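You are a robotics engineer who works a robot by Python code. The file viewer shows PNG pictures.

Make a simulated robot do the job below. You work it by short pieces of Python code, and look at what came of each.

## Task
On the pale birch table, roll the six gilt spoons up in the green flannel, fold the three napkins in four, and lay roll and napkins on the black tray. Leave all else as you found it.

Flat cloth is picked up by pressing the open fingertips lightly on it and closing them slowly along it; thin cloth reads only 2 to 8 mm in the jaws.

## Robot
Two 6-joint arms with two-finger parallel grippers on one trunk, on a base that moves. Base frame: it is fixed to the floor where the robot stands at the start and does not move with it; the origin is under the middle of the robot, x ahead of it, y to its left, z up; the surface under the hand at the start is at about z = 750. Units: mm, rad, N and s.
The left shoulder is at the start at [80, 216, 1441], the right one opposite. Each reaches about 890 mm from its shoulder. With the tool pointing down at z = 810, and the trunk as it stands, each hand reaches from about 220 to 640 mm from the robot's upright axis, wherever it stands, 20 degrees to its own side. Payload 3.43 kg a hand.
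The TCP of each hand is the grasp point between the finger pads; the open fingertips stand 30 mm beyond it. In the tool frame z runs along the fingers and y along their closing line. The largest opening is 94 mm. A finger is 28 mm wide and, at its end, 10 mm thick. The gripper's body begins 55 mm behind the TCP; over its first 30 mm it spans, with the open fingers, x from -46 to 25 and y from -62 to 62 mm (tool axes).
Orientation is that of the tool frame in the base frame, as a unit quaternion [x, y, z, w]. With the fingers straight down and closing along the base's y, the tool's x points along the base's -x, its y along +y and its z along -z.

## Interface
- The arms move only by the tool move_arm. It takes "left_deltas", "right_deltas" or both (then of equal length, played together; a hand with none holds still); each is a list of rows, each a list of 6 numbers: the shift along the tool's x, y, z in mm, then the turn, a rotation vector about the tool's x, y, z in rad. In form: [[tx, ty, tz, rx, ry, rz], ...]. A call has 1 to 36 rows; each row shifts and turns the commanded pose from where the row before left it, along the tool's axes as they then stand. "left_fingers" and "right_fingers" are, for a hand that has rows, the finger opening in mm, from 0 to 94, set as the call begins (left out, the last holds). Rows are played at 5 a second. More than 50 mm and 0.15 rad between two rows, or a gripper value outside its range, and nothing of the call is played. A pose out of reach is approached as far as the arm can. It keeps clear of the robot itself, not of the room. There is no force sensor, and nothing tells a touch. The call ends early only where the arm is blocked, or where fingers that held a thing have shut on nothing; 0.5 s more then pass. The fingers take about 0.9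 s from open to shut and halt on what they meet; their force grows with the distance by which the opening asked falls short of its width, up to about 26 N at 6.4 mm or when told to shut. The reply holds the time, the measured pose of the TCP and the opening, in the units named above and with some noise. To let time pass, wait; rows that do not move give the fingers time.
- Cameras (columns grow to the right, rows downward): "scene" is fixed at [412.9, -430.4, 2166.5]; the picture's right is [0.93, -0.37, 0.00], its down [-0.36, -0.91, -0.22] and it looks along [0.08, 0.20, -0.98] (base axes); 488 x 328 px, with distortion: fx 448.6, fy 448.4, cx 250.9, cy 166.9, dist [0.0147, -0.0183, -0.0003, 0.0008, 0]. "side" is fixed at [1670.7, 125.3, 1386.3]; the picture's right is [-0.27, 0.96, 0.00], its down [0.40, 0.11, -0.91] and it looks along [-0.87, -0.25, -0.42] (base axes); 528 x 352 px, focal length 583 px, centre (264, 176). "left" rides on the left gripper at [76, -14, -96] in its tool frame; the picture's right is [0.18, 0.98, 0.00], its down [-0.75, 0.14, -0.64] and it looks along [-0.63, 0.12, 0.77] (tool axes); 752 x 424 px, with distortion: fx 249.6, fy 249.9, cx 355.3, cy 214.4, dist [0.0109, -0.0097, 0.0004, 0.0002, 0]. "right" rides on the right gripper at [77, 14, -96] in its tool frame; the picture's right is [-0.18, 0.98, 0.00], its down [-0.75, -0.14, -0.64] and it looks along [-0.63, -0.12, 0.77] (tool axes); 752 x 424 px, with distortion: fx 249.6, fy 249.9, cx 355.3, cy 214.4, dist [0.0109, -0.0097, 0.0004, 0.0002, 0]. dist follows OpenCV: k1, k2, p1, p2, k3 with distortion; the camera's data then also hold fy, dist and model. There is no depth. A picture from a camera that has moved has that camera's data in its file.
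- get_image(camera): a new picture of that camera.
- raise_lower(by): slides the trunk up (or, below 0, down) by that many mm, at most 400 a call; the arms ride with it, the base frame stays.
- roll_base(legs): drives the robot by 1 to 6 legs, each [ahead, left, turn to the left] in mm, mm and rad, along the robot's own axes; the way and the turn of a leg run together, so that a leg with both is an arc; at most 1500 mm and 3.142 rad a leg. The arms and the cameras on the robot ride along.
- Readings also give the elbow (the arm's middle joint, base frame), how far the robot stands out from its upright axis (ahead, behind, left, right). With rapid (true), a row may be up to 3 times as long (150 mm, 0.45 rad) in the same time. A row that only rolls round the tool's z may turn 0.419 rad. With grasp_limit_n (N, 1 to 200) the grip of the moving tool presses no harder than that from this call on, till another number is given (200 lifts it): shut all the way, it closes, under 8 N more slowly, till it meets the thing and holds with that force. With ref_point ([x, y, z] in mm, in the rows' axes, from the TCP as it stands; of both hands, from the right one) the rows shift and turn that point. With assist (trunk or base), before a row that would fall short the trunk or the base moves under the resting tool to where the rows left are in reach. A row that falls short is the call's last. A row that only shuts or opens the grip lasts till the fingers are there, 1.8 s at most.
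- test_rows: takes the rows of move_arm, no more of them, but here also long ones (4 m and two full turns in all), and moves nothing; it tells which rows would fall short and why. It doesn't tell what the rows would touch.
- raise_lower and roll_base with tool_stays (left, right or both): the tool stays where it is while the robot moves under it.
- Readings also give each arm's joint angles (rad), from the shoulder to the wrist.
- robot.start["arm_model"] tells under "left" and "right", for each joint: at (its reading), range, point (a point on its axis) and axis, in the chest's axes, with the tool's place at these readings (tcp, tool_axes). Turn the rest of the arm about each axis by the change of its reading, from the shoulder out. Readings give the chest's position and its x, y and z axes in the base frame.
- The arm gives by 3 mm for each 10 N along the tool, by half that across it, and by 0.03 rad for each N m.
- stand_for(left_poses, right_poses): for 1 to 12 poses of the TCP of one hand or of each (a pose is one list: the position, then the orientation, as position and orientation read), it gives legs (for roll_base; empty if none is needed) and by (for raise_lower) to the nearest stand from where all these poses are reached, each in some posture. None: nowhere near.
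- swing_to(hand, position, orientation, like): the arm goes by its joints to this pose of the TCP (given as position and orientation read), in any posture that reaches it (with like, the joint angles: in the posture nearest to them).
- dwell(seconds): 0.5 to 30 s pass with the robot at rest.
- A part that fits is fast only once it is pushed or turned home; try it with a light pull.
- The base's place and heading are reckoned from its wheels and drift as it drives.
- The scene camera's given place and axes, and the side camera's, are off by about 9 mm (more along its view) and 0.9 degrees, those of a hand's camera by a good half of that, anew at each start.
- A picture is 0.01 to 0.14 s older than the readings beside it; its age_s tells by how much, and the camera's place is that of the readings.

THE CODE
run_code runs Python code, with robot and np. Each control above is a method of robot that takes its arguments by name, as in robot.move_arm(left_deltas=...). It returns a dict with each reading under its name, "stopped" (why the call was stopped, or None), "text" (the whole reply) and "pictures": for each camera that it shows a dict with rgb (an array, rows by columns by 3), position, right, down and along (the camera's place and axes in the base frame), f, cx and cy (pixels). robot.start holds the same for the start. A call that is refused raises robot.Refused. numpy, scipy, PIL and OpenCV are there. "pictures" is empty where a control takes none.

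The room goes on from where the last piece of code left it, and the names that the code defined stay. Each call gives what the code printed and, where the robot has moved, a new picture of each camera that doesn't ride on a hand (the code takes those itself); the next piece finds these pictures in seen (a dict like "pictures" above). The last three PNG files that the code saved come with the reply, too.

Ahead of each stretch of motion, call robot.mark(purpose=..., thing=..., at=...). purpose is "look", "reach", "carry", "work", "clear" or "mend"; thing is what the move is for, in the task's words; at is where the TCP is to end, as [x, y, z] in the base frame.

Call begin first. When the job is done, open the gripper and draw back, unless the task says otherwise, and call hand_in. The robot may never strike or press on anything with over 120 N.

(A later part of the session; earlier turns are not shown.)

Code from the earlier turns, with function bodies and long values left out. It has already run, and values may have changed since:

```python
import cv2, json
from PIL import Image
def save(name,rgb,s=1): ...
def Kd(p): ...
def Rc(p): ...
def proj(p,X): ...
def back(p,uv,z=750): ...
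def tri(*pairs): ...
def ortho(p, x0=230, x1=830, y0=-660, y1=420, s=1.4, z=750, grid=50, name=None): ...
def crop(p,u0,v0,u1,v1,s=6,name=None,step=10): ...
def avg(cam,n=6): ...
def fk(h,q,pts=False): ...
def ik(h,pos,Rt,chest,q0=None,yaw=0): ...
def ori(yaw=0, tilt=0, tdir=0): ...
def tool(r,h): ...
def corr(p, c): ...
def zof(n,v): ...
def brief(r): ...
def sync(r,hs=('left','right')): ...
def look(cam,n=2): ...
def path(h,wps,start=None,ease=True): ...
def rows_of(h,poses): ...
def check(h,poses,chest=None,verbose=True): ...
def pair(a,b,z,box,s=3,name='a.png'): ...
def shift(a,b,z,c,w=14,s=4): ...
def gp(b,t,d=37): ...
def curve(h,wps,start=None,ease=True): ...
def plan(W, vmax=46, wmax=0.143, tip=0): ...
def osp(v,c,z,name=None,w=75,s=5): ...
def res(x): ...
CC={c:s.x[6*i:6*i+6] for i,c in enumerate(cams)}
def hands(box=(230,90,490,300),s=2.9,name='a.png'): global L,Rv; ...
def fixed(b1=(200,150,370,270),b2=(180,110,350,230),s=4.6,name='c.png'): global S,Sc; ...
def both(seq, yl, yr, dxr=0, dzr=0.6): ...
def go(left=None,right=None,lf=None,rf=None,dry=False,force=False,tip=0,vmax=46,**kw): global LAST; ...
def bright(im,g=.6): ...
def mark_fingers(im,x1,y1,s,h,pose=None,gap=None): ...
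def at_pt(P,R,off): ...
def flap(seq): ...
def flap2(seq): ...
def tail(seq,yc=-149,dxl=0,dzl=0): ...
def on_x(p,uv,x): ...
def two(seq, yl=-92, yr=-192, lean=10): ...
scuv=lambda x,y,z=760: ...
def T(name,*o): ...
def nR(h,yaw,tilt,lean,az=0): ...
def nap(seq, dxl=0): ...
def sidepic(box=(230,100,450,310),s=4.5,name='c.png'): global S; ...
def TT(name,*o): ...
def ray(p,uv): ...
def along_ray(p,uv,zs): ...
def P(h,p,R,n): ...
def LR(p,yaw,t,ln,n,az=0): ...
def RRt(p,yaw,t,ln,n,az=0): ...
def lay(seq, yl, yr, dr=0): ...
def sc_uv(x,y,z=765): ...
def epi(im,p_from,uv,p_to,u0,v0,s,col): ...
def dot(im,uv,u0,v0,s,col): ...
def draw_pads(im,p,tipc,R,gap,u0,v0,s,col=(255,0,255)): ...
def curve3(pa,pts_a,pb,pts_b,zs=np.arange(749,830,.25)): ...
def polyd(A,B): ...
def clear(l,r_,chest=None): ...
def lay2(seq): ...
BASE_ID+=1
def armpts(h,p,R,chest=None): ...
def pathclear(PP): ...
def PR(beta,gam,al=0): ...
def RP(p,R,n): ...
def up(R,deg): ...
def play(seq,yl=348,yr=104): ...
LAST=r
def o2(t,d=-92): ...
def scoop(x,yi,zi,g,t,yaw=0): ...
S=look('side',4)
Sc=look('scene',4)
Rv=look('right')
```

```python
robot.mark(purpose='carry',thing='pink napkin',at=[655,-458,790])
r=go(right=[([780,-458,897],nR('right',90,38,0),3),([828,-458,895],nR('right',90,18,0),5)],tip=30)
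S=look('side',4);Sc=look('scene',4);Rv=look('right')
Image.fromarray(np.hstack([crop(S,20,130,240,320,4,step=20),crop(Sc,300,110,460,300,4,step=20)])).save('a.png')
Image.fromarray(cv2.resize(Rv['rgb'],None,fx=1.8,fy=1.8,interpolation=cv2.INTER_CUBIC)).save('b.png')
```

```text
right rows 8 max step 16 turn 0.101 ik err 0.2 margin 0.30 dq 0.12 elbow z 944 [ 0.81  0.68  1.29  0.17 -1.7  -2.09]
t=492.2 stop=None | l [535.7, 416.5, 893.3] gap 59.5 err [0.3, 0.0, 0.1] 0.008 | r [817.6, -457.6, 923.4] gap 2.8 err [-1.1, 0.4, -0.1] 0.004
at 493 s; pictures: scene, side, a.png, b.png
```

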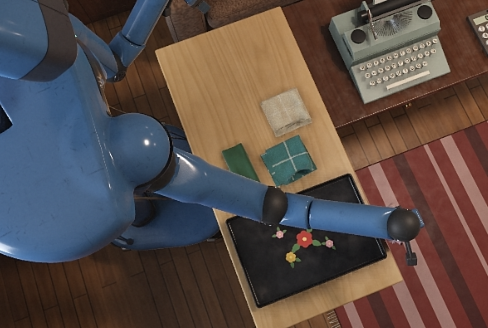

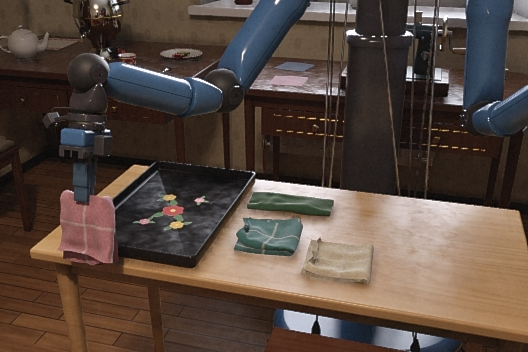

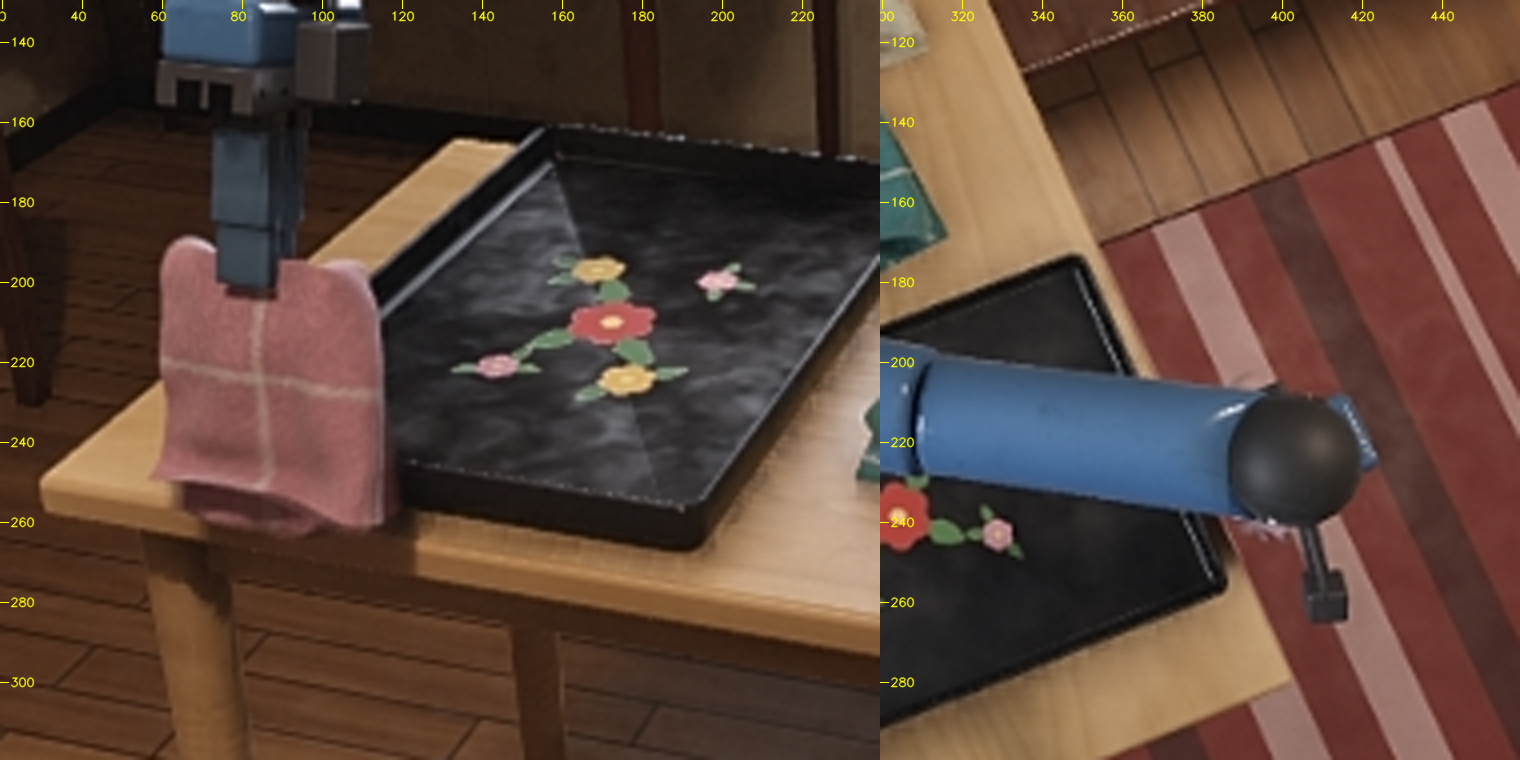

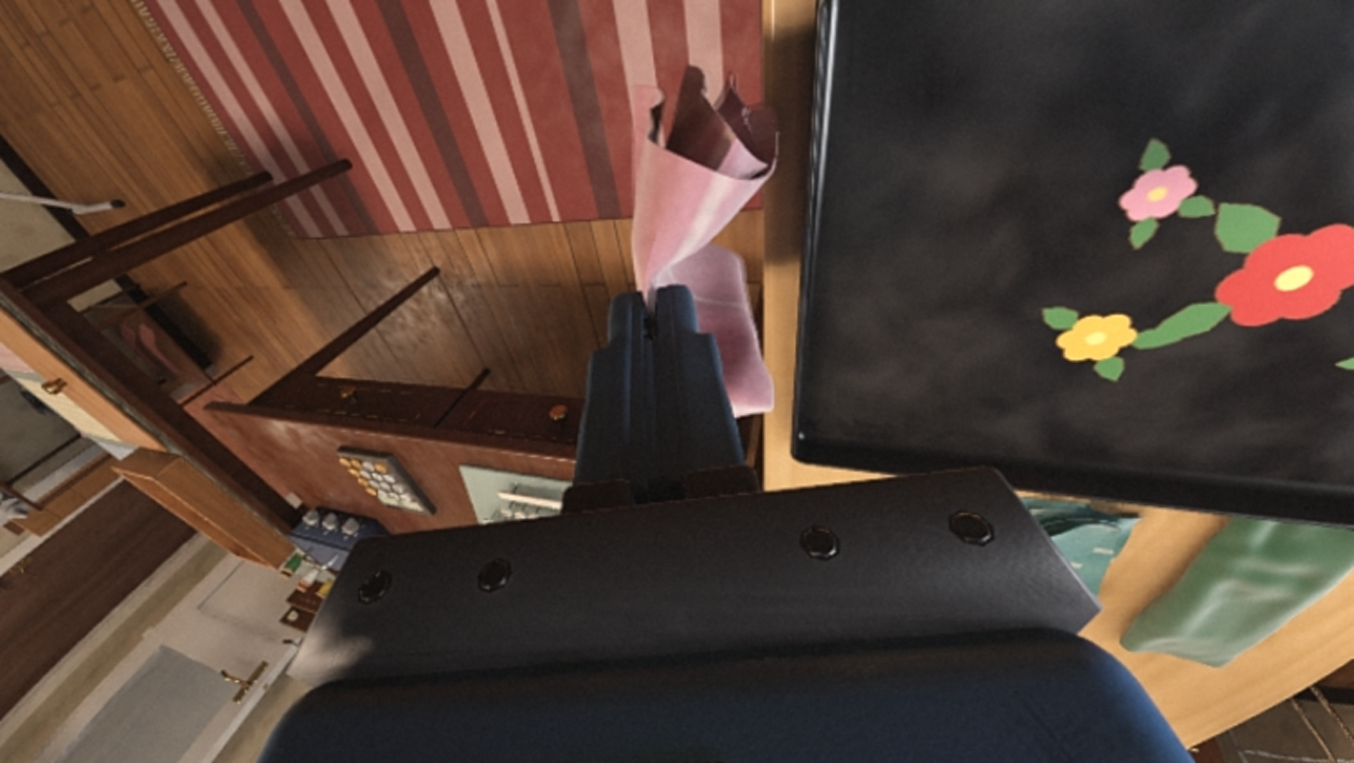

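```python
y=-458
seq=[(828,864,18,3),(790,859,20,4),(760,848,26,3),(735,828,38,3),(716,802,46,3)]
r=go(right=[([x,y,z],nR('right',90,t,0),n) for x,z,t,n in seq],tip=30)
S=look('side',4);Sc=look('scene',4);Rv=look('right')
Image.fromarray(np.hstack([crop(S,20,130,240,320,4,step=20),crop(Sc,300,110,460,300,4,step=20)])).save('a.png')
Image.fromarray(cv2.resize(Rv['rgb'],None,fx=1.8,fy=1.8,interpolation=cv2.INTER_CUBIC)).save('b.png')
```

```text
right rows 16 max step 15 turn 0.078 ik err 0.1 margin 0.32 dq 0.07 elbow z 932 [ 1.09  0.13  1.66  0.6  -1.25 -2.45]
t=498.5 stop=None | l [535.8, 416.5, 893.4] gap 59.5 err [0.4, 0.0, 0.2] 0.008 | r [693.3, -457.9, 822.7] gap 2.8 err [-1.1, 0.1, -0.1] 0.005
at 499 s; pictures: scene, side, a.png, b.png
```

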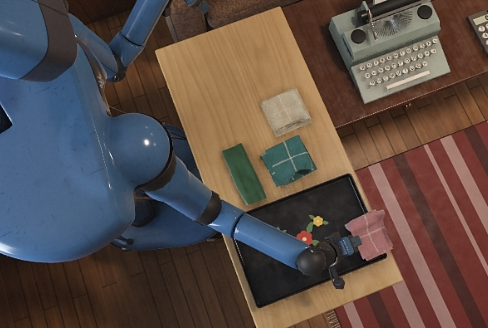

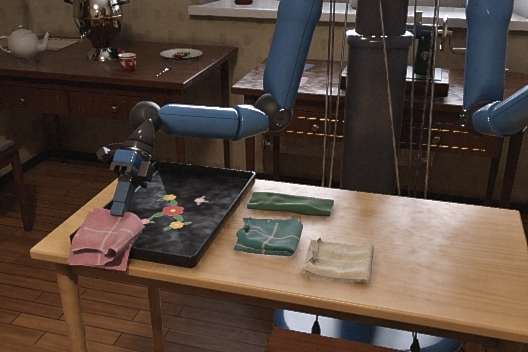

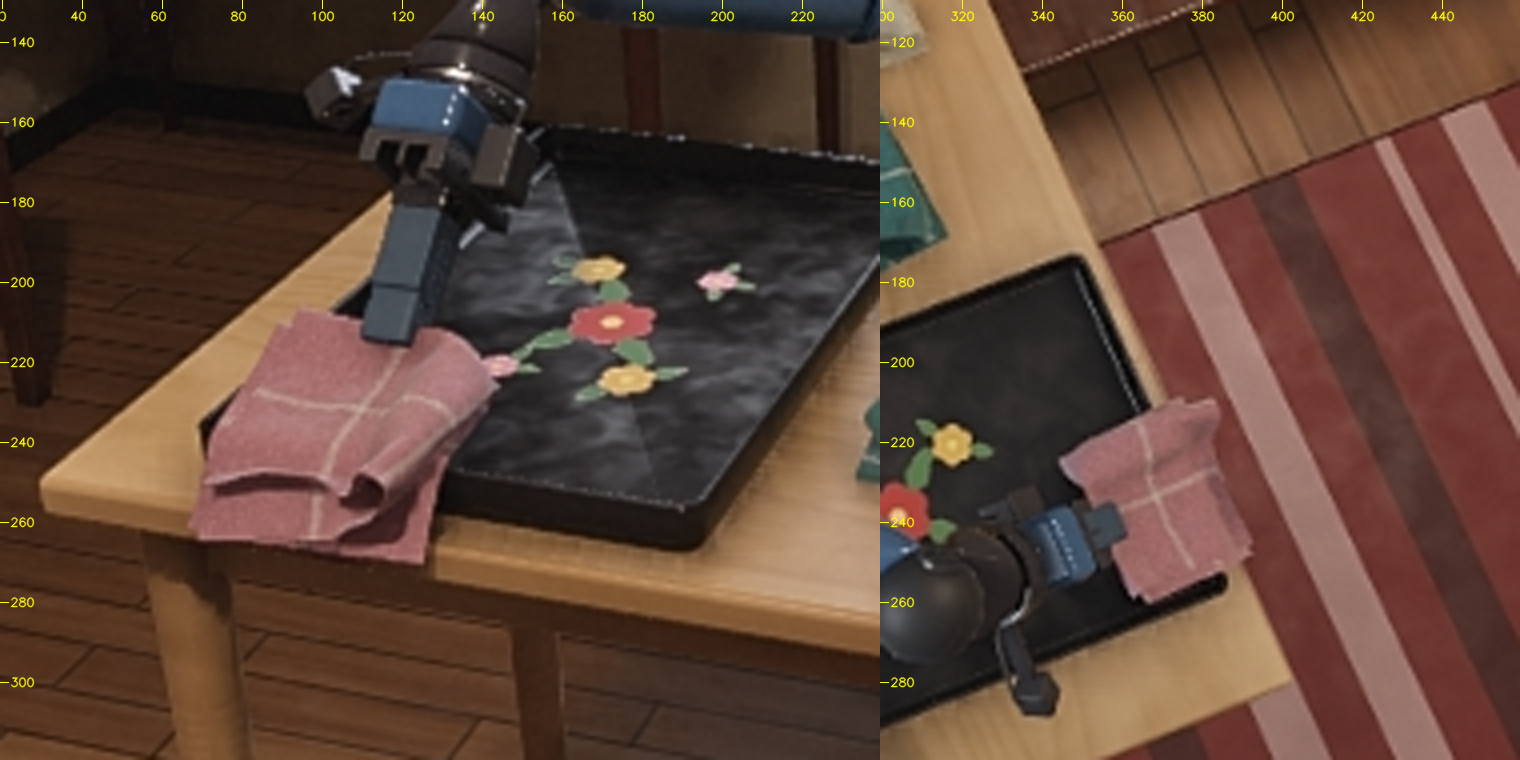

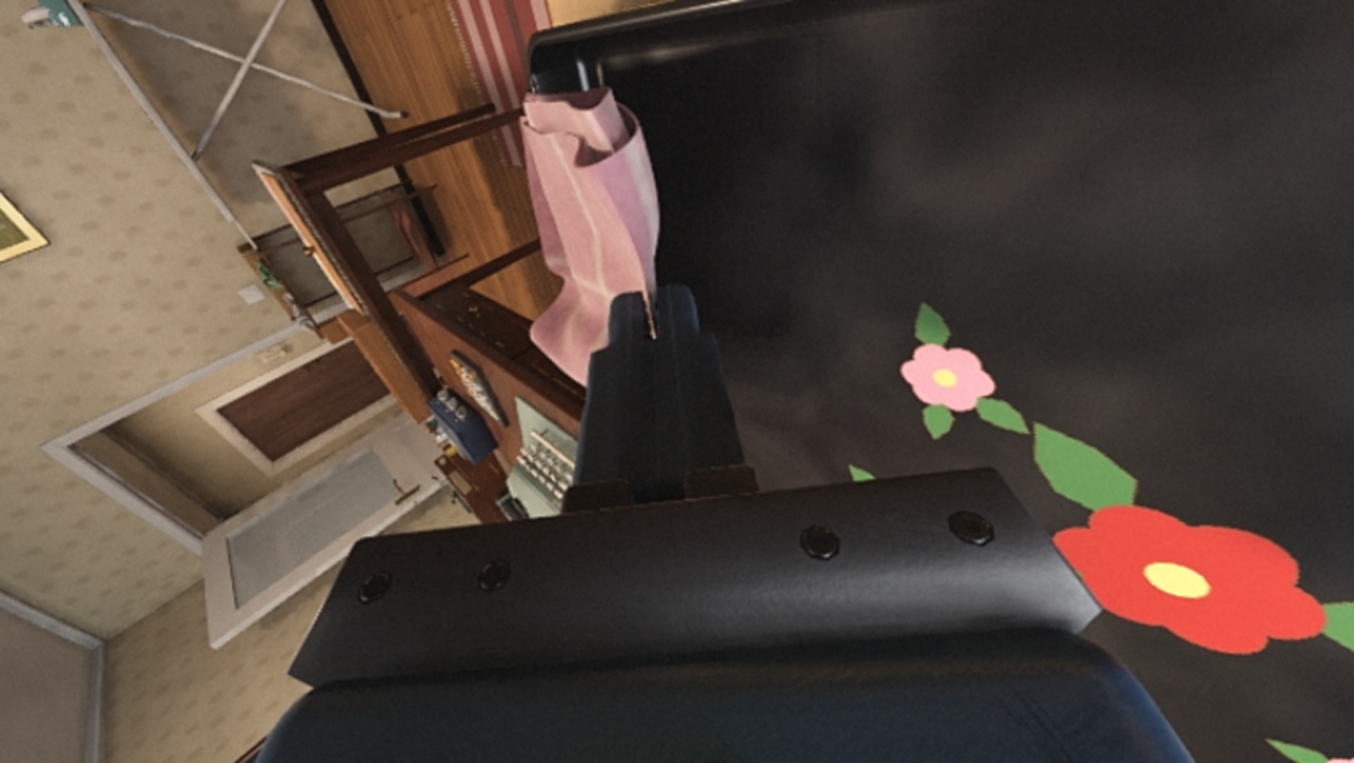

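```python
print(back(S,[68,263],770),back(S,[125,270],770),back(Sc,[392,248],770),back(Sc,[383,210],770))
seq=[(690,784,47,3),(668,772,47,3),(656,769,47,2)]
r=go(right=[([x,y,z],nR('right',90,t,0),n) for x,z,t,n in seq],tip=30)
S=look('side',4);Sc=look('scene',4);Rv=look('right')
Image.fromarray(np.hstack([crop(S,50,160,210,290,5.5,step=20),ortho(Sc,600,838,-560,-340,3,760,50)[:715]]) if False else crop(S,50,160,210,290,6,step=20)).save('a.png')
ortho(Sc,560,840,-580,-230,3,760,50,'c.png')
Image.fromarray(cv2.resize(Rv['rgb'],None,fx=1.8,fy=1.8,interpolation=cv2.INTER_CUBIC)).save('b.png')
```

```text
[ 859.48014641 -488.89040504  770.        ] [ 851.56978207 -371.20861177  770.        ] [ 814.28569516 -516.87107729  770.        ] [ 837.86824242 -402.18386119  770.        ]
right rows 8 max step 13 turn 0.008 ik err 0.1 margin 0.38 dq 0.04 elbow z 925 [ 1.22  0.02  1.68  0.69 -1.25 -2.62]
t=500.4 stop=None | l [535.6, 416.5, 893.4] gap 59.5 err [0.2, 0.0, 0.2] 0.008 | r [632.6, -457.4, 789.3] gap 2.8 err [-1.5, 0.6, -0.2] 0.005
at 500 s; pictures: scene, side, a.png, c.png, b.png
```

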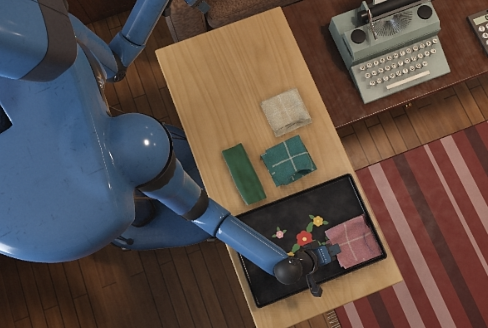

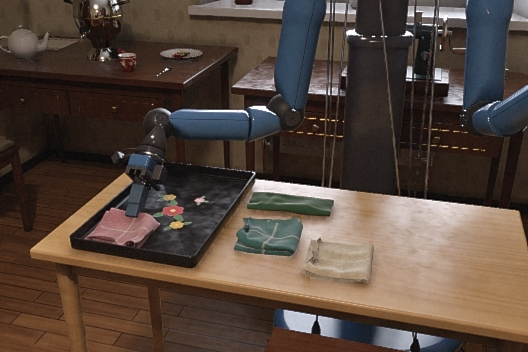

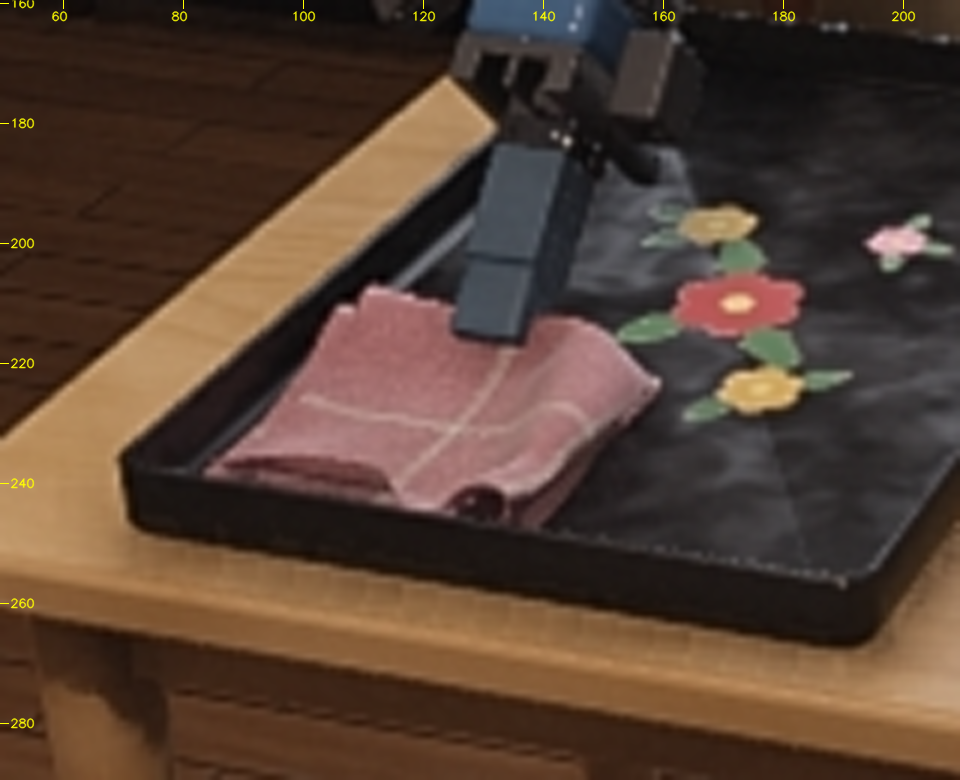

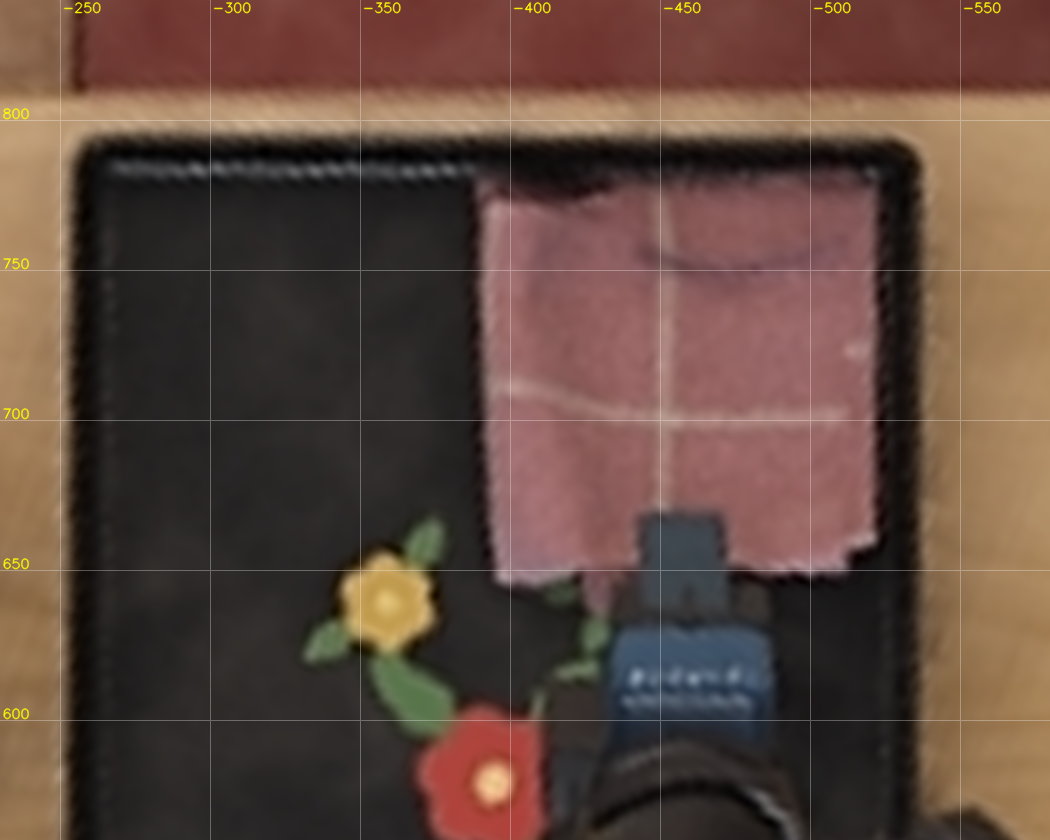

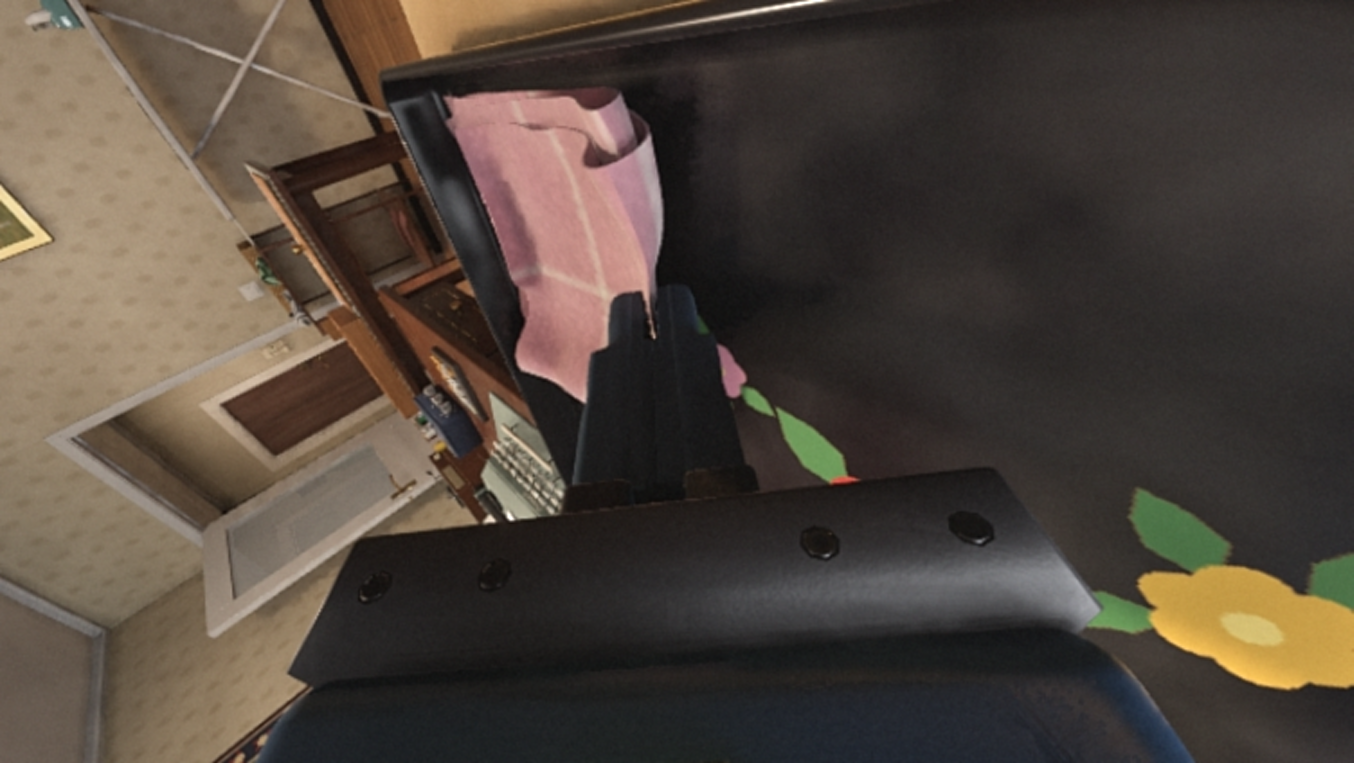

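```python
R47=nR('right',90,47,0)
r=go(right=[([649,y,769],R47,2)],tip=30)
robot.mark(purpose='clear',thing='pink napkin',at=[590,-450,830])
r=go(right=[([648,y,770.5],R47,3),([622,y,773],R47,3),([612,y+5,812],nR('right',90,36,0),3)],rf=16,tip=30,grasp_limit_n=200)
S=look('side',4);Sc=look('scene',4);Rv=look('right')
Image.fromarray(crop(S,50,160,210,290,6,step=20)).save('a.png')
ortho(Sc,560,840,-580,-230,3,760,50,'c.png')
Image.fromarray(cv2.resize(Rv['rgb'],None,fx=1.8,fy=1.8,interpolation=cv2.INTER_CUBIC)).save('b.png')
```

```text
t=501.1 stop=None | l [535.6, 416.6, 893.4] gap 59.5 err [0.2, 0.1, 0.2] 0.007 | r [625.8, -457.7, 788.7] gap 2.8 err [-1.3, 0.3, -0.8] 0.005
right rows 9 max step 20 turn 0.092 ik err 0.1 margin 0.33 dq 0.11 elbow z 923 [ 1.24  0.02  1.91  0.51 -1.55 -2.47]
t=503.8 stop=None | l [535.7, 416.5, 893.4] gap 59.5 err [0.3, 0.0, 0.2] 0.008 | r [592.3, -452.5, 836.1] gap 15.8 err [-2.1, 0.5, -0.2] 0.007
at 504 s; pictures: scene, side, a.png, c.png, b.png
```

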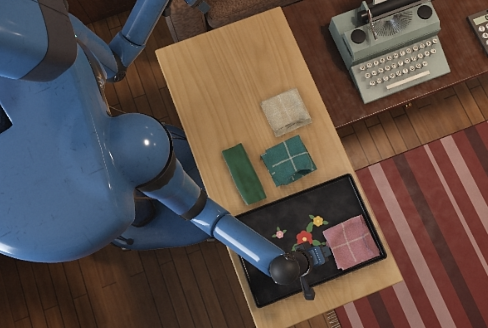

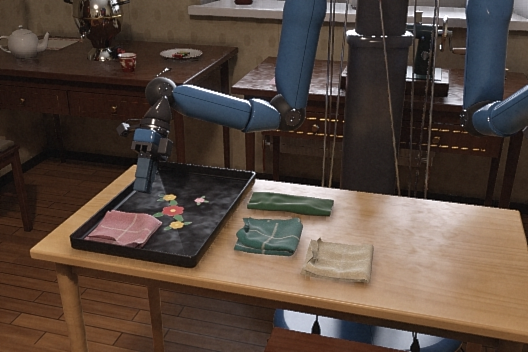

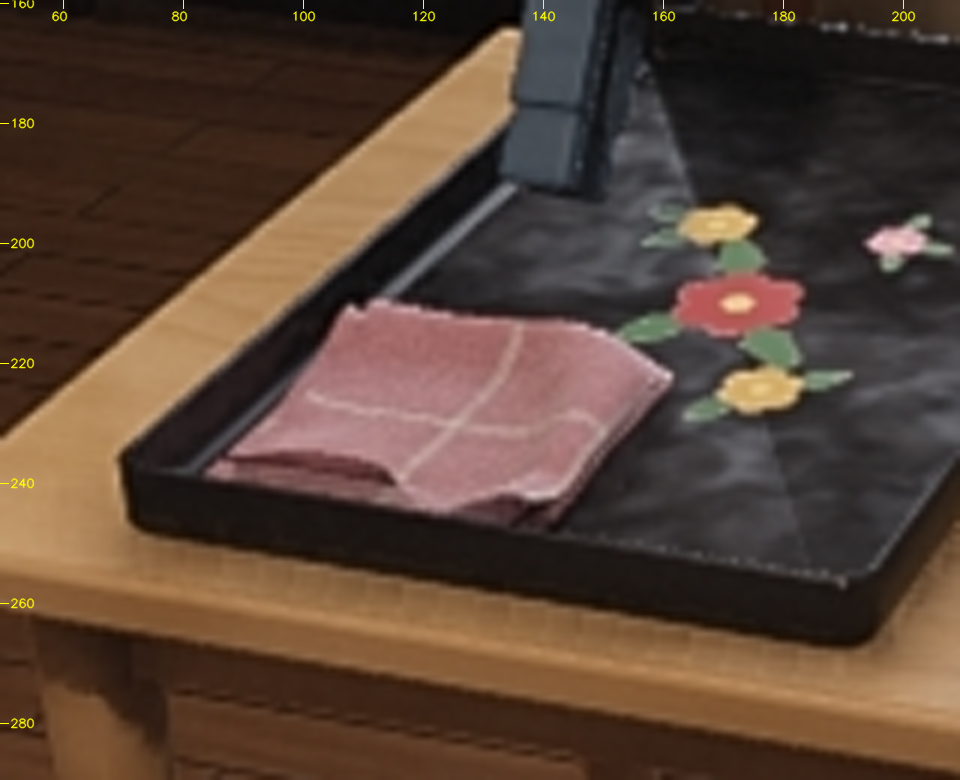

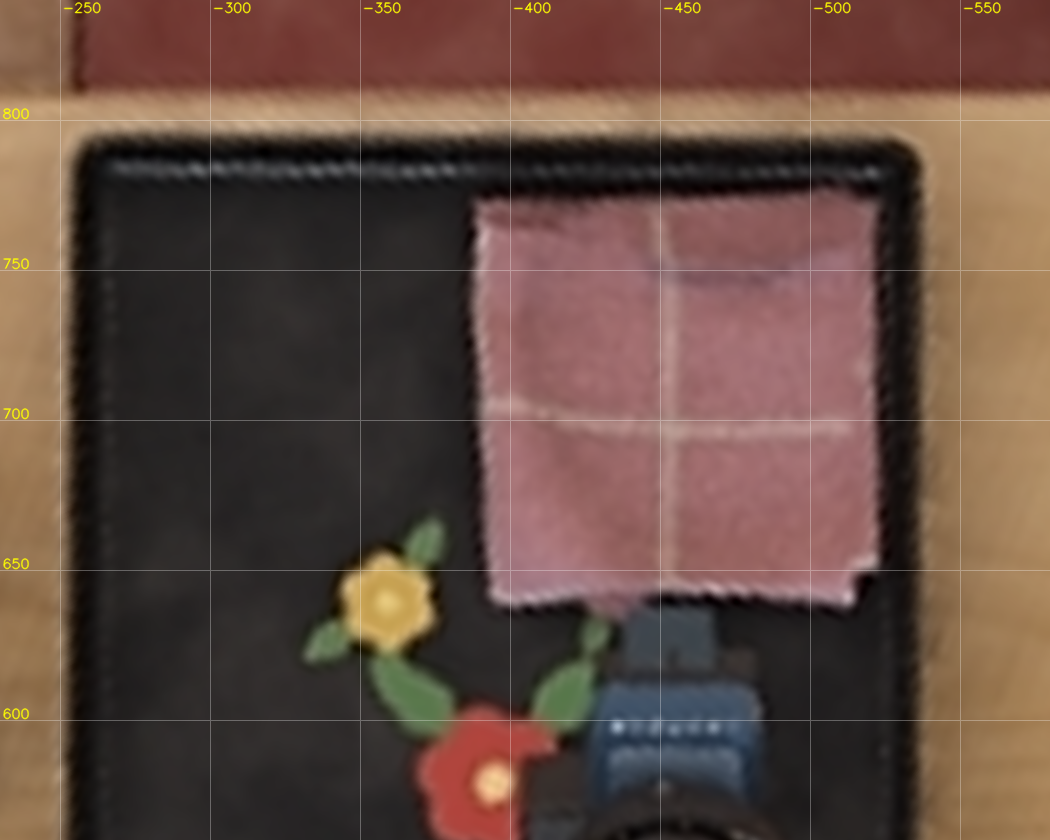

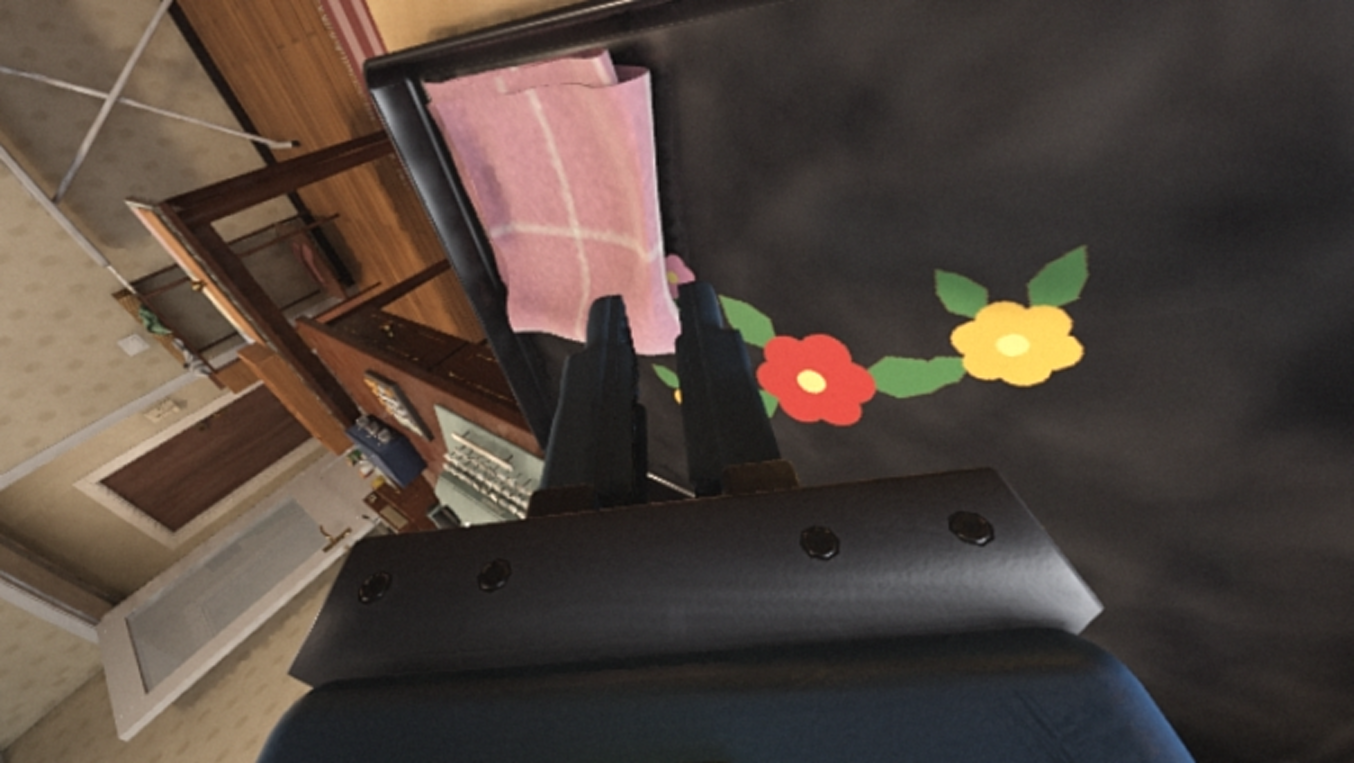

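```python
ortho(Sc,530,790,-250,120,3.2,756,25,'c.png')
Image.fromarray(crop(S,220,200,390,300,7,step=20)).save('a.png')
print(CC, BASE_ID)
```

```text
{'scene': array([-6.00765355e-01,  2.48827477e-01,  9.72412157e+00, -5.68221853e-03,
        1.55082310e-02,  9.00814892e-04]), 'side': array([ 6.40221278e+00, -3.18084752e+00, -1.01466031e+01, -3.81438258e-03,
       -3.05744136e-03, -1.90864099e-03]), 'left': array([ 3.53286284e+00, -1.55173259e+00, -9.08144579e+00,  2.18143978e-03,
       -5.03120720e-03,  7.89992843e-03]), 'right': array([-5.63596263e+00,  6.88807058e-01,  1.04317542e-01, -2.88404878e-03,
       -2.21107807e-03,  4.42846672e-04])} 3
at 504 s; pictures: c.png, a.png
```

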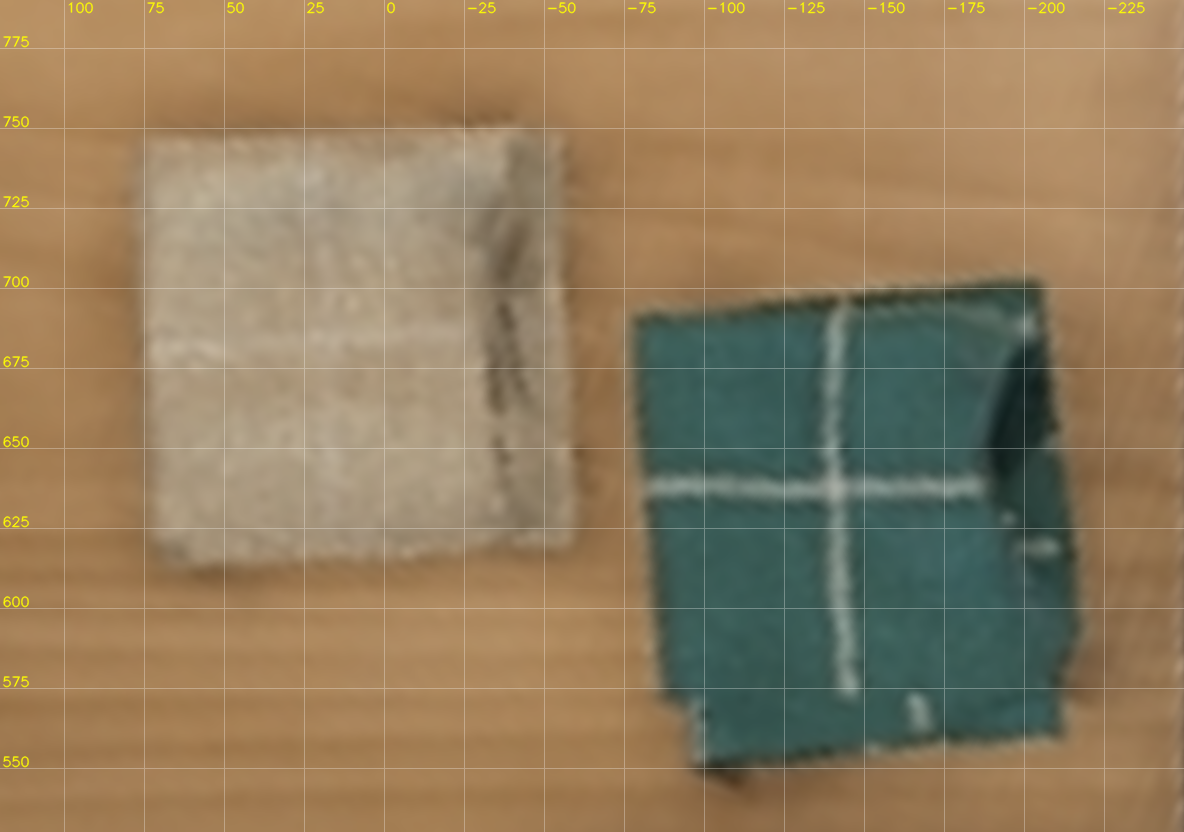

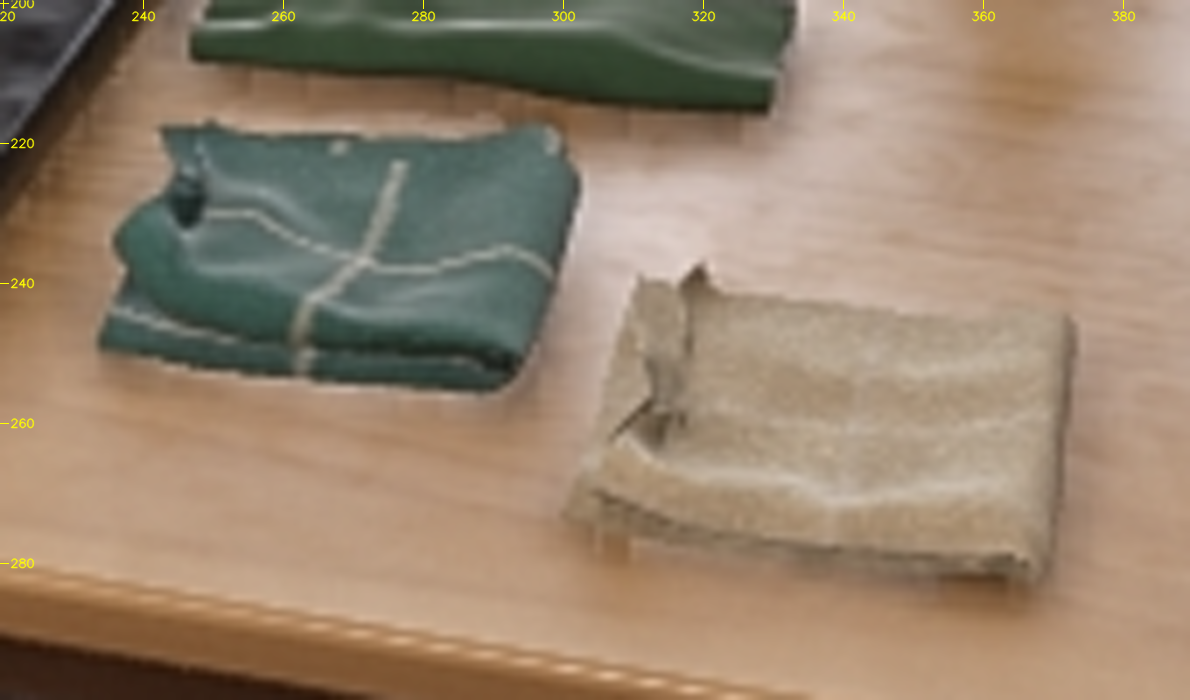

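```python
c,R=scoop(681,42.5,785,38,3.5,yaw=2)
W=[([640,-330,840],nR('right',62,24,0),5),([675,-80,835],nR('right',18,8,0),7),(c,R,5)]
PP=go(right=W,tip=30,dry=True);pathclear(PP)
robot.mark(purpose='reach',thing='beige napkin',at=[681,61,782])
r=go(right=W,tip=30,rf=38)
Rv=look('right');Sc=look('scene',3)
im=ortho(Rv,590,780,-90,130,4,756,25);mark_fingers(im,780,130,4,'right');Image.fromarray(im).save('a.png')
Image.fromarray(cv2.resize(Rv['rgb'],None,fx=1.8,fy=1.8,interpolation=cv2.INTER_CUBIC)).save('b.png')
```

```text
right rows 17 max step 40 turn 0.141 ik err 0.0 margin 0.01 dq 0.23 elbow z 923 [-0.28  0.32  1.57 -0.06 -1.92  0.47]
17 rows: every row is in reach
[432, 432, 432, 432, 432, 432, 432, 404, 374]
right rows 17 max step 40 turn 0.141 ik err 0.0 margin 0.01 dq 0.23 elbow z 923 [-0.28  0.32  1.57 -0.06 -1.92  0.47]
t=507.8 stop=None | l [535.7, 416.5, 893.3] gap 59.5 err [0.3, 0.0, 0.1] 0.008 | r [680.0, 64.0, 813.5] gap 37.8 err [-0.3, 0.7, -0.3] 0.002
at 508 s; pictures: scene, side, a.png, b.png
```

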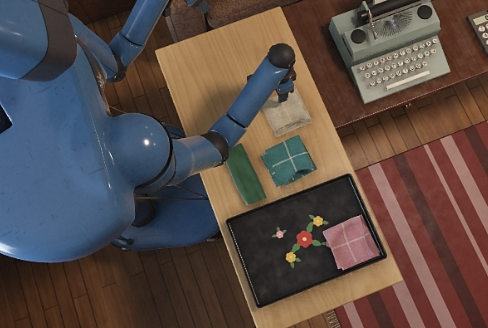

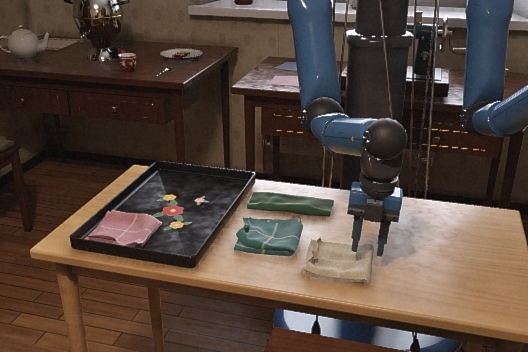

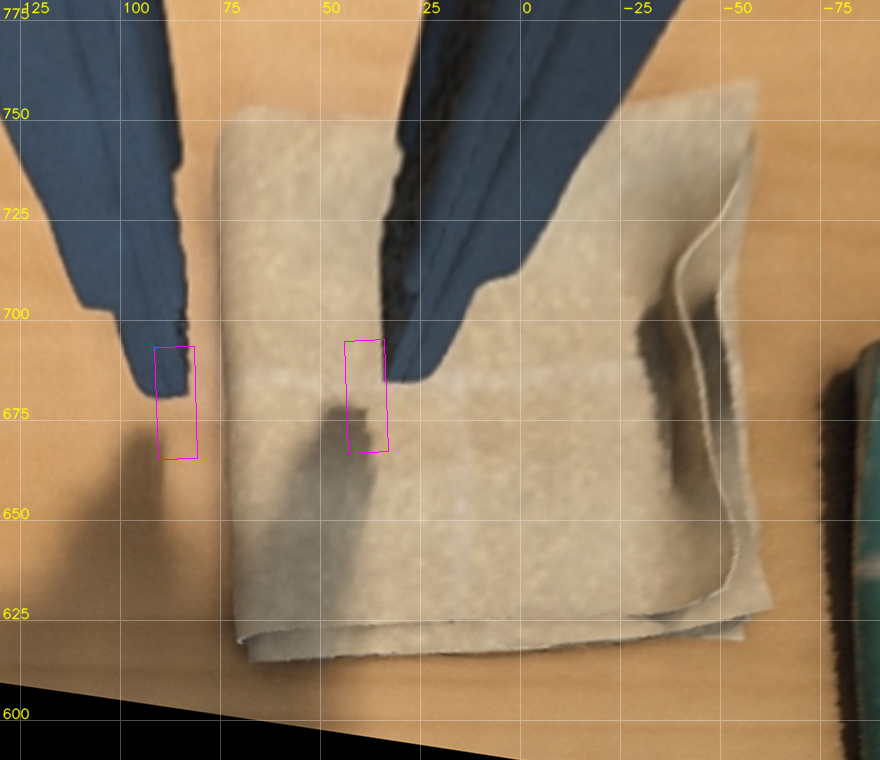

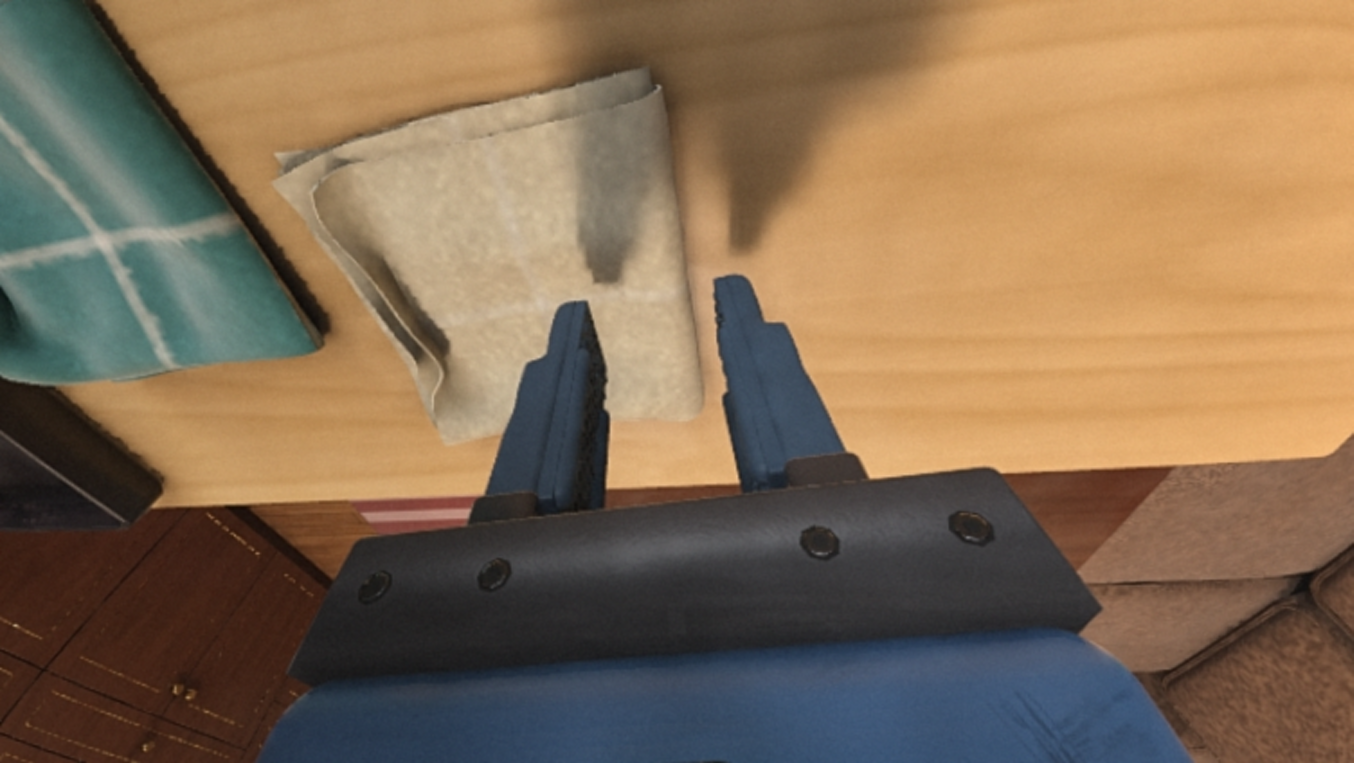

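```python
x0,yi,yw=682,41.5,2
r=go(right=[(*scoop(x0,yi,762,38,3.5,yw),2),(*scoop(x0,yi,752.4,38,3.5,yw),3)],tip=30)
r=go(right=[(*scoop(x0,yi,752.2,29,0,yw),4)],tip=30,rf=29,grasp_limit_n=7.5)
r=go(right=[(*scoop(x0,yi,752.2,22,-20,yw),5)],tip=30,rf=22)
Rv=look('right');a=crop(Rv,250,90,470,260,3.4,step=20)
r=go(right=[(*scoop(x0,yi+1,752.4,4,-8,yw),5)],tip=30,rf=0,grasp_limit_n=8)
Rv=look('right');b=crop(Rv,250,90,470,260,3.4,step=20)
Image.fromarray(np.hstack([a,b])).save('a.png')
sidepic((280,190,420,300),6)
```

```text
t=508.9 stop=None | l [535.7, 416.6, 893.4] gap 59.5 err [0.3, 0.1, 0.2] 0.008 | r [681.2, 62.8, 781.8] gap 37.5 err [-0.1, 0.5, 0.6] 0.002
t=510.2 stop=None | l [535.7, 416.7, 893.3] gap 59.5 err [0.3, 0.2, 0.1] 0.007 | r [680.9, 56.5, 782.8] gap 28.8 err [-0.6, 0.5, 0.6] 0.005
t=512.3 stop=None | l [535.8, 416.5, 893.3] gap 59.5 err [0.4, 0.0, 0.1] 0.008 | r [681.8, 41.8, 787.9] gap 19.8 err [-0.2, 0.2, 0.3] 0.001
t=513.5 stop=None | l [535.4, 416.8, 893.4] gap 59.5 err [0.0, 0.3, 0.2] 0.007 | r [681.5, 41.4, 785.4] gap 3.8 err [-0.6, 1.1, 1.6] 0.007
at 514 s; pictures: scene, side, a.png, c.png
```

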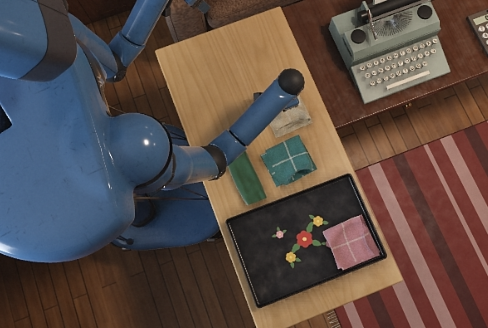

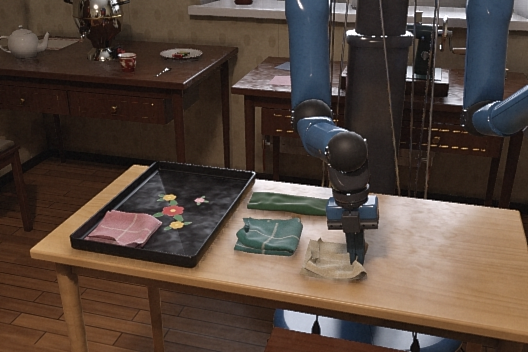

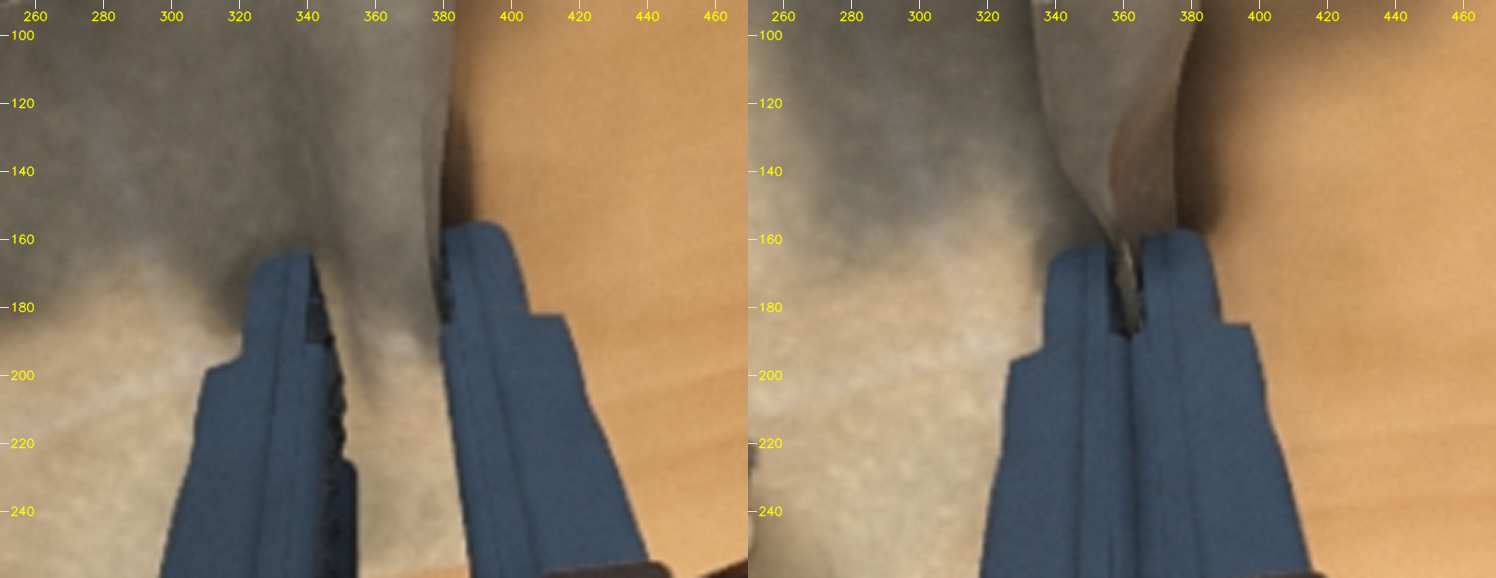

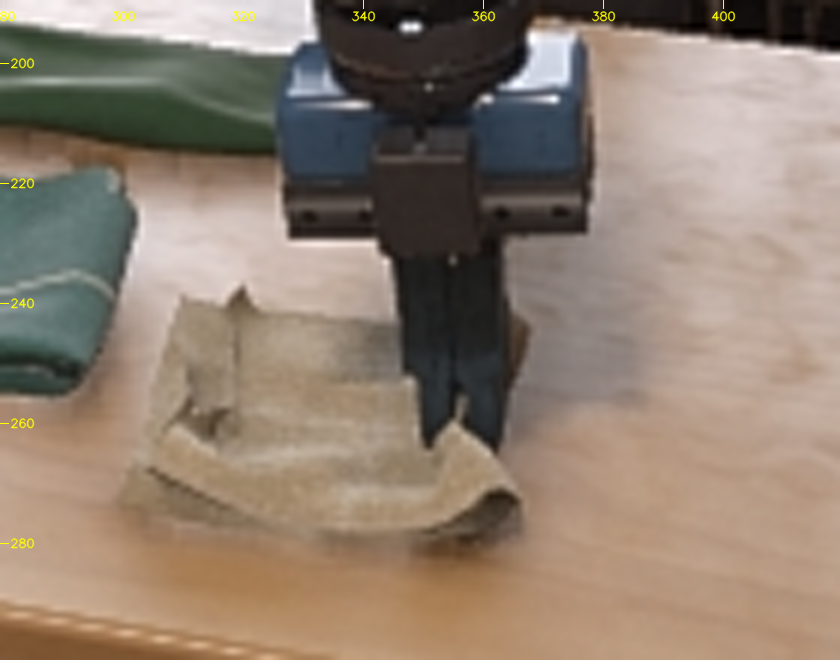

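```python
robot.mark(purpose='carry',thing='beige napkin',at=[630,-328,790])
r=go(right=[([684,40,770],nR('right',2,2,3),2),([690,28,822],nR('right',8,11,0),4)],tip=30)
Rv=look('right');Image.fromarray(cv2.resize(Rv['rgb'],None,fx=1.8,fy=1.8,interpolation=cv2.INTER_CUBIC)).save('b.png')
sidepic((270,180,420,300),6)
```

```text
right rows 6 max step 17 turn 0.065 ik err 0.1 margin 0.13 dq 0.07 elbow z 940 [-0.22  0.21  1.84 -0.09 -1.88  0.29]
t=515.3 stop=None | l [535.7, 416.6, 893.4] gap 59.5 err [0.3, 0.1, 0.2] 0.008 | r [683.6, 28.2, 850.9] gap 2.8 err [-0.7, 0.2, -0.5] 0.005
at 515 s; pictures: scene, side, b.png, c.png
```

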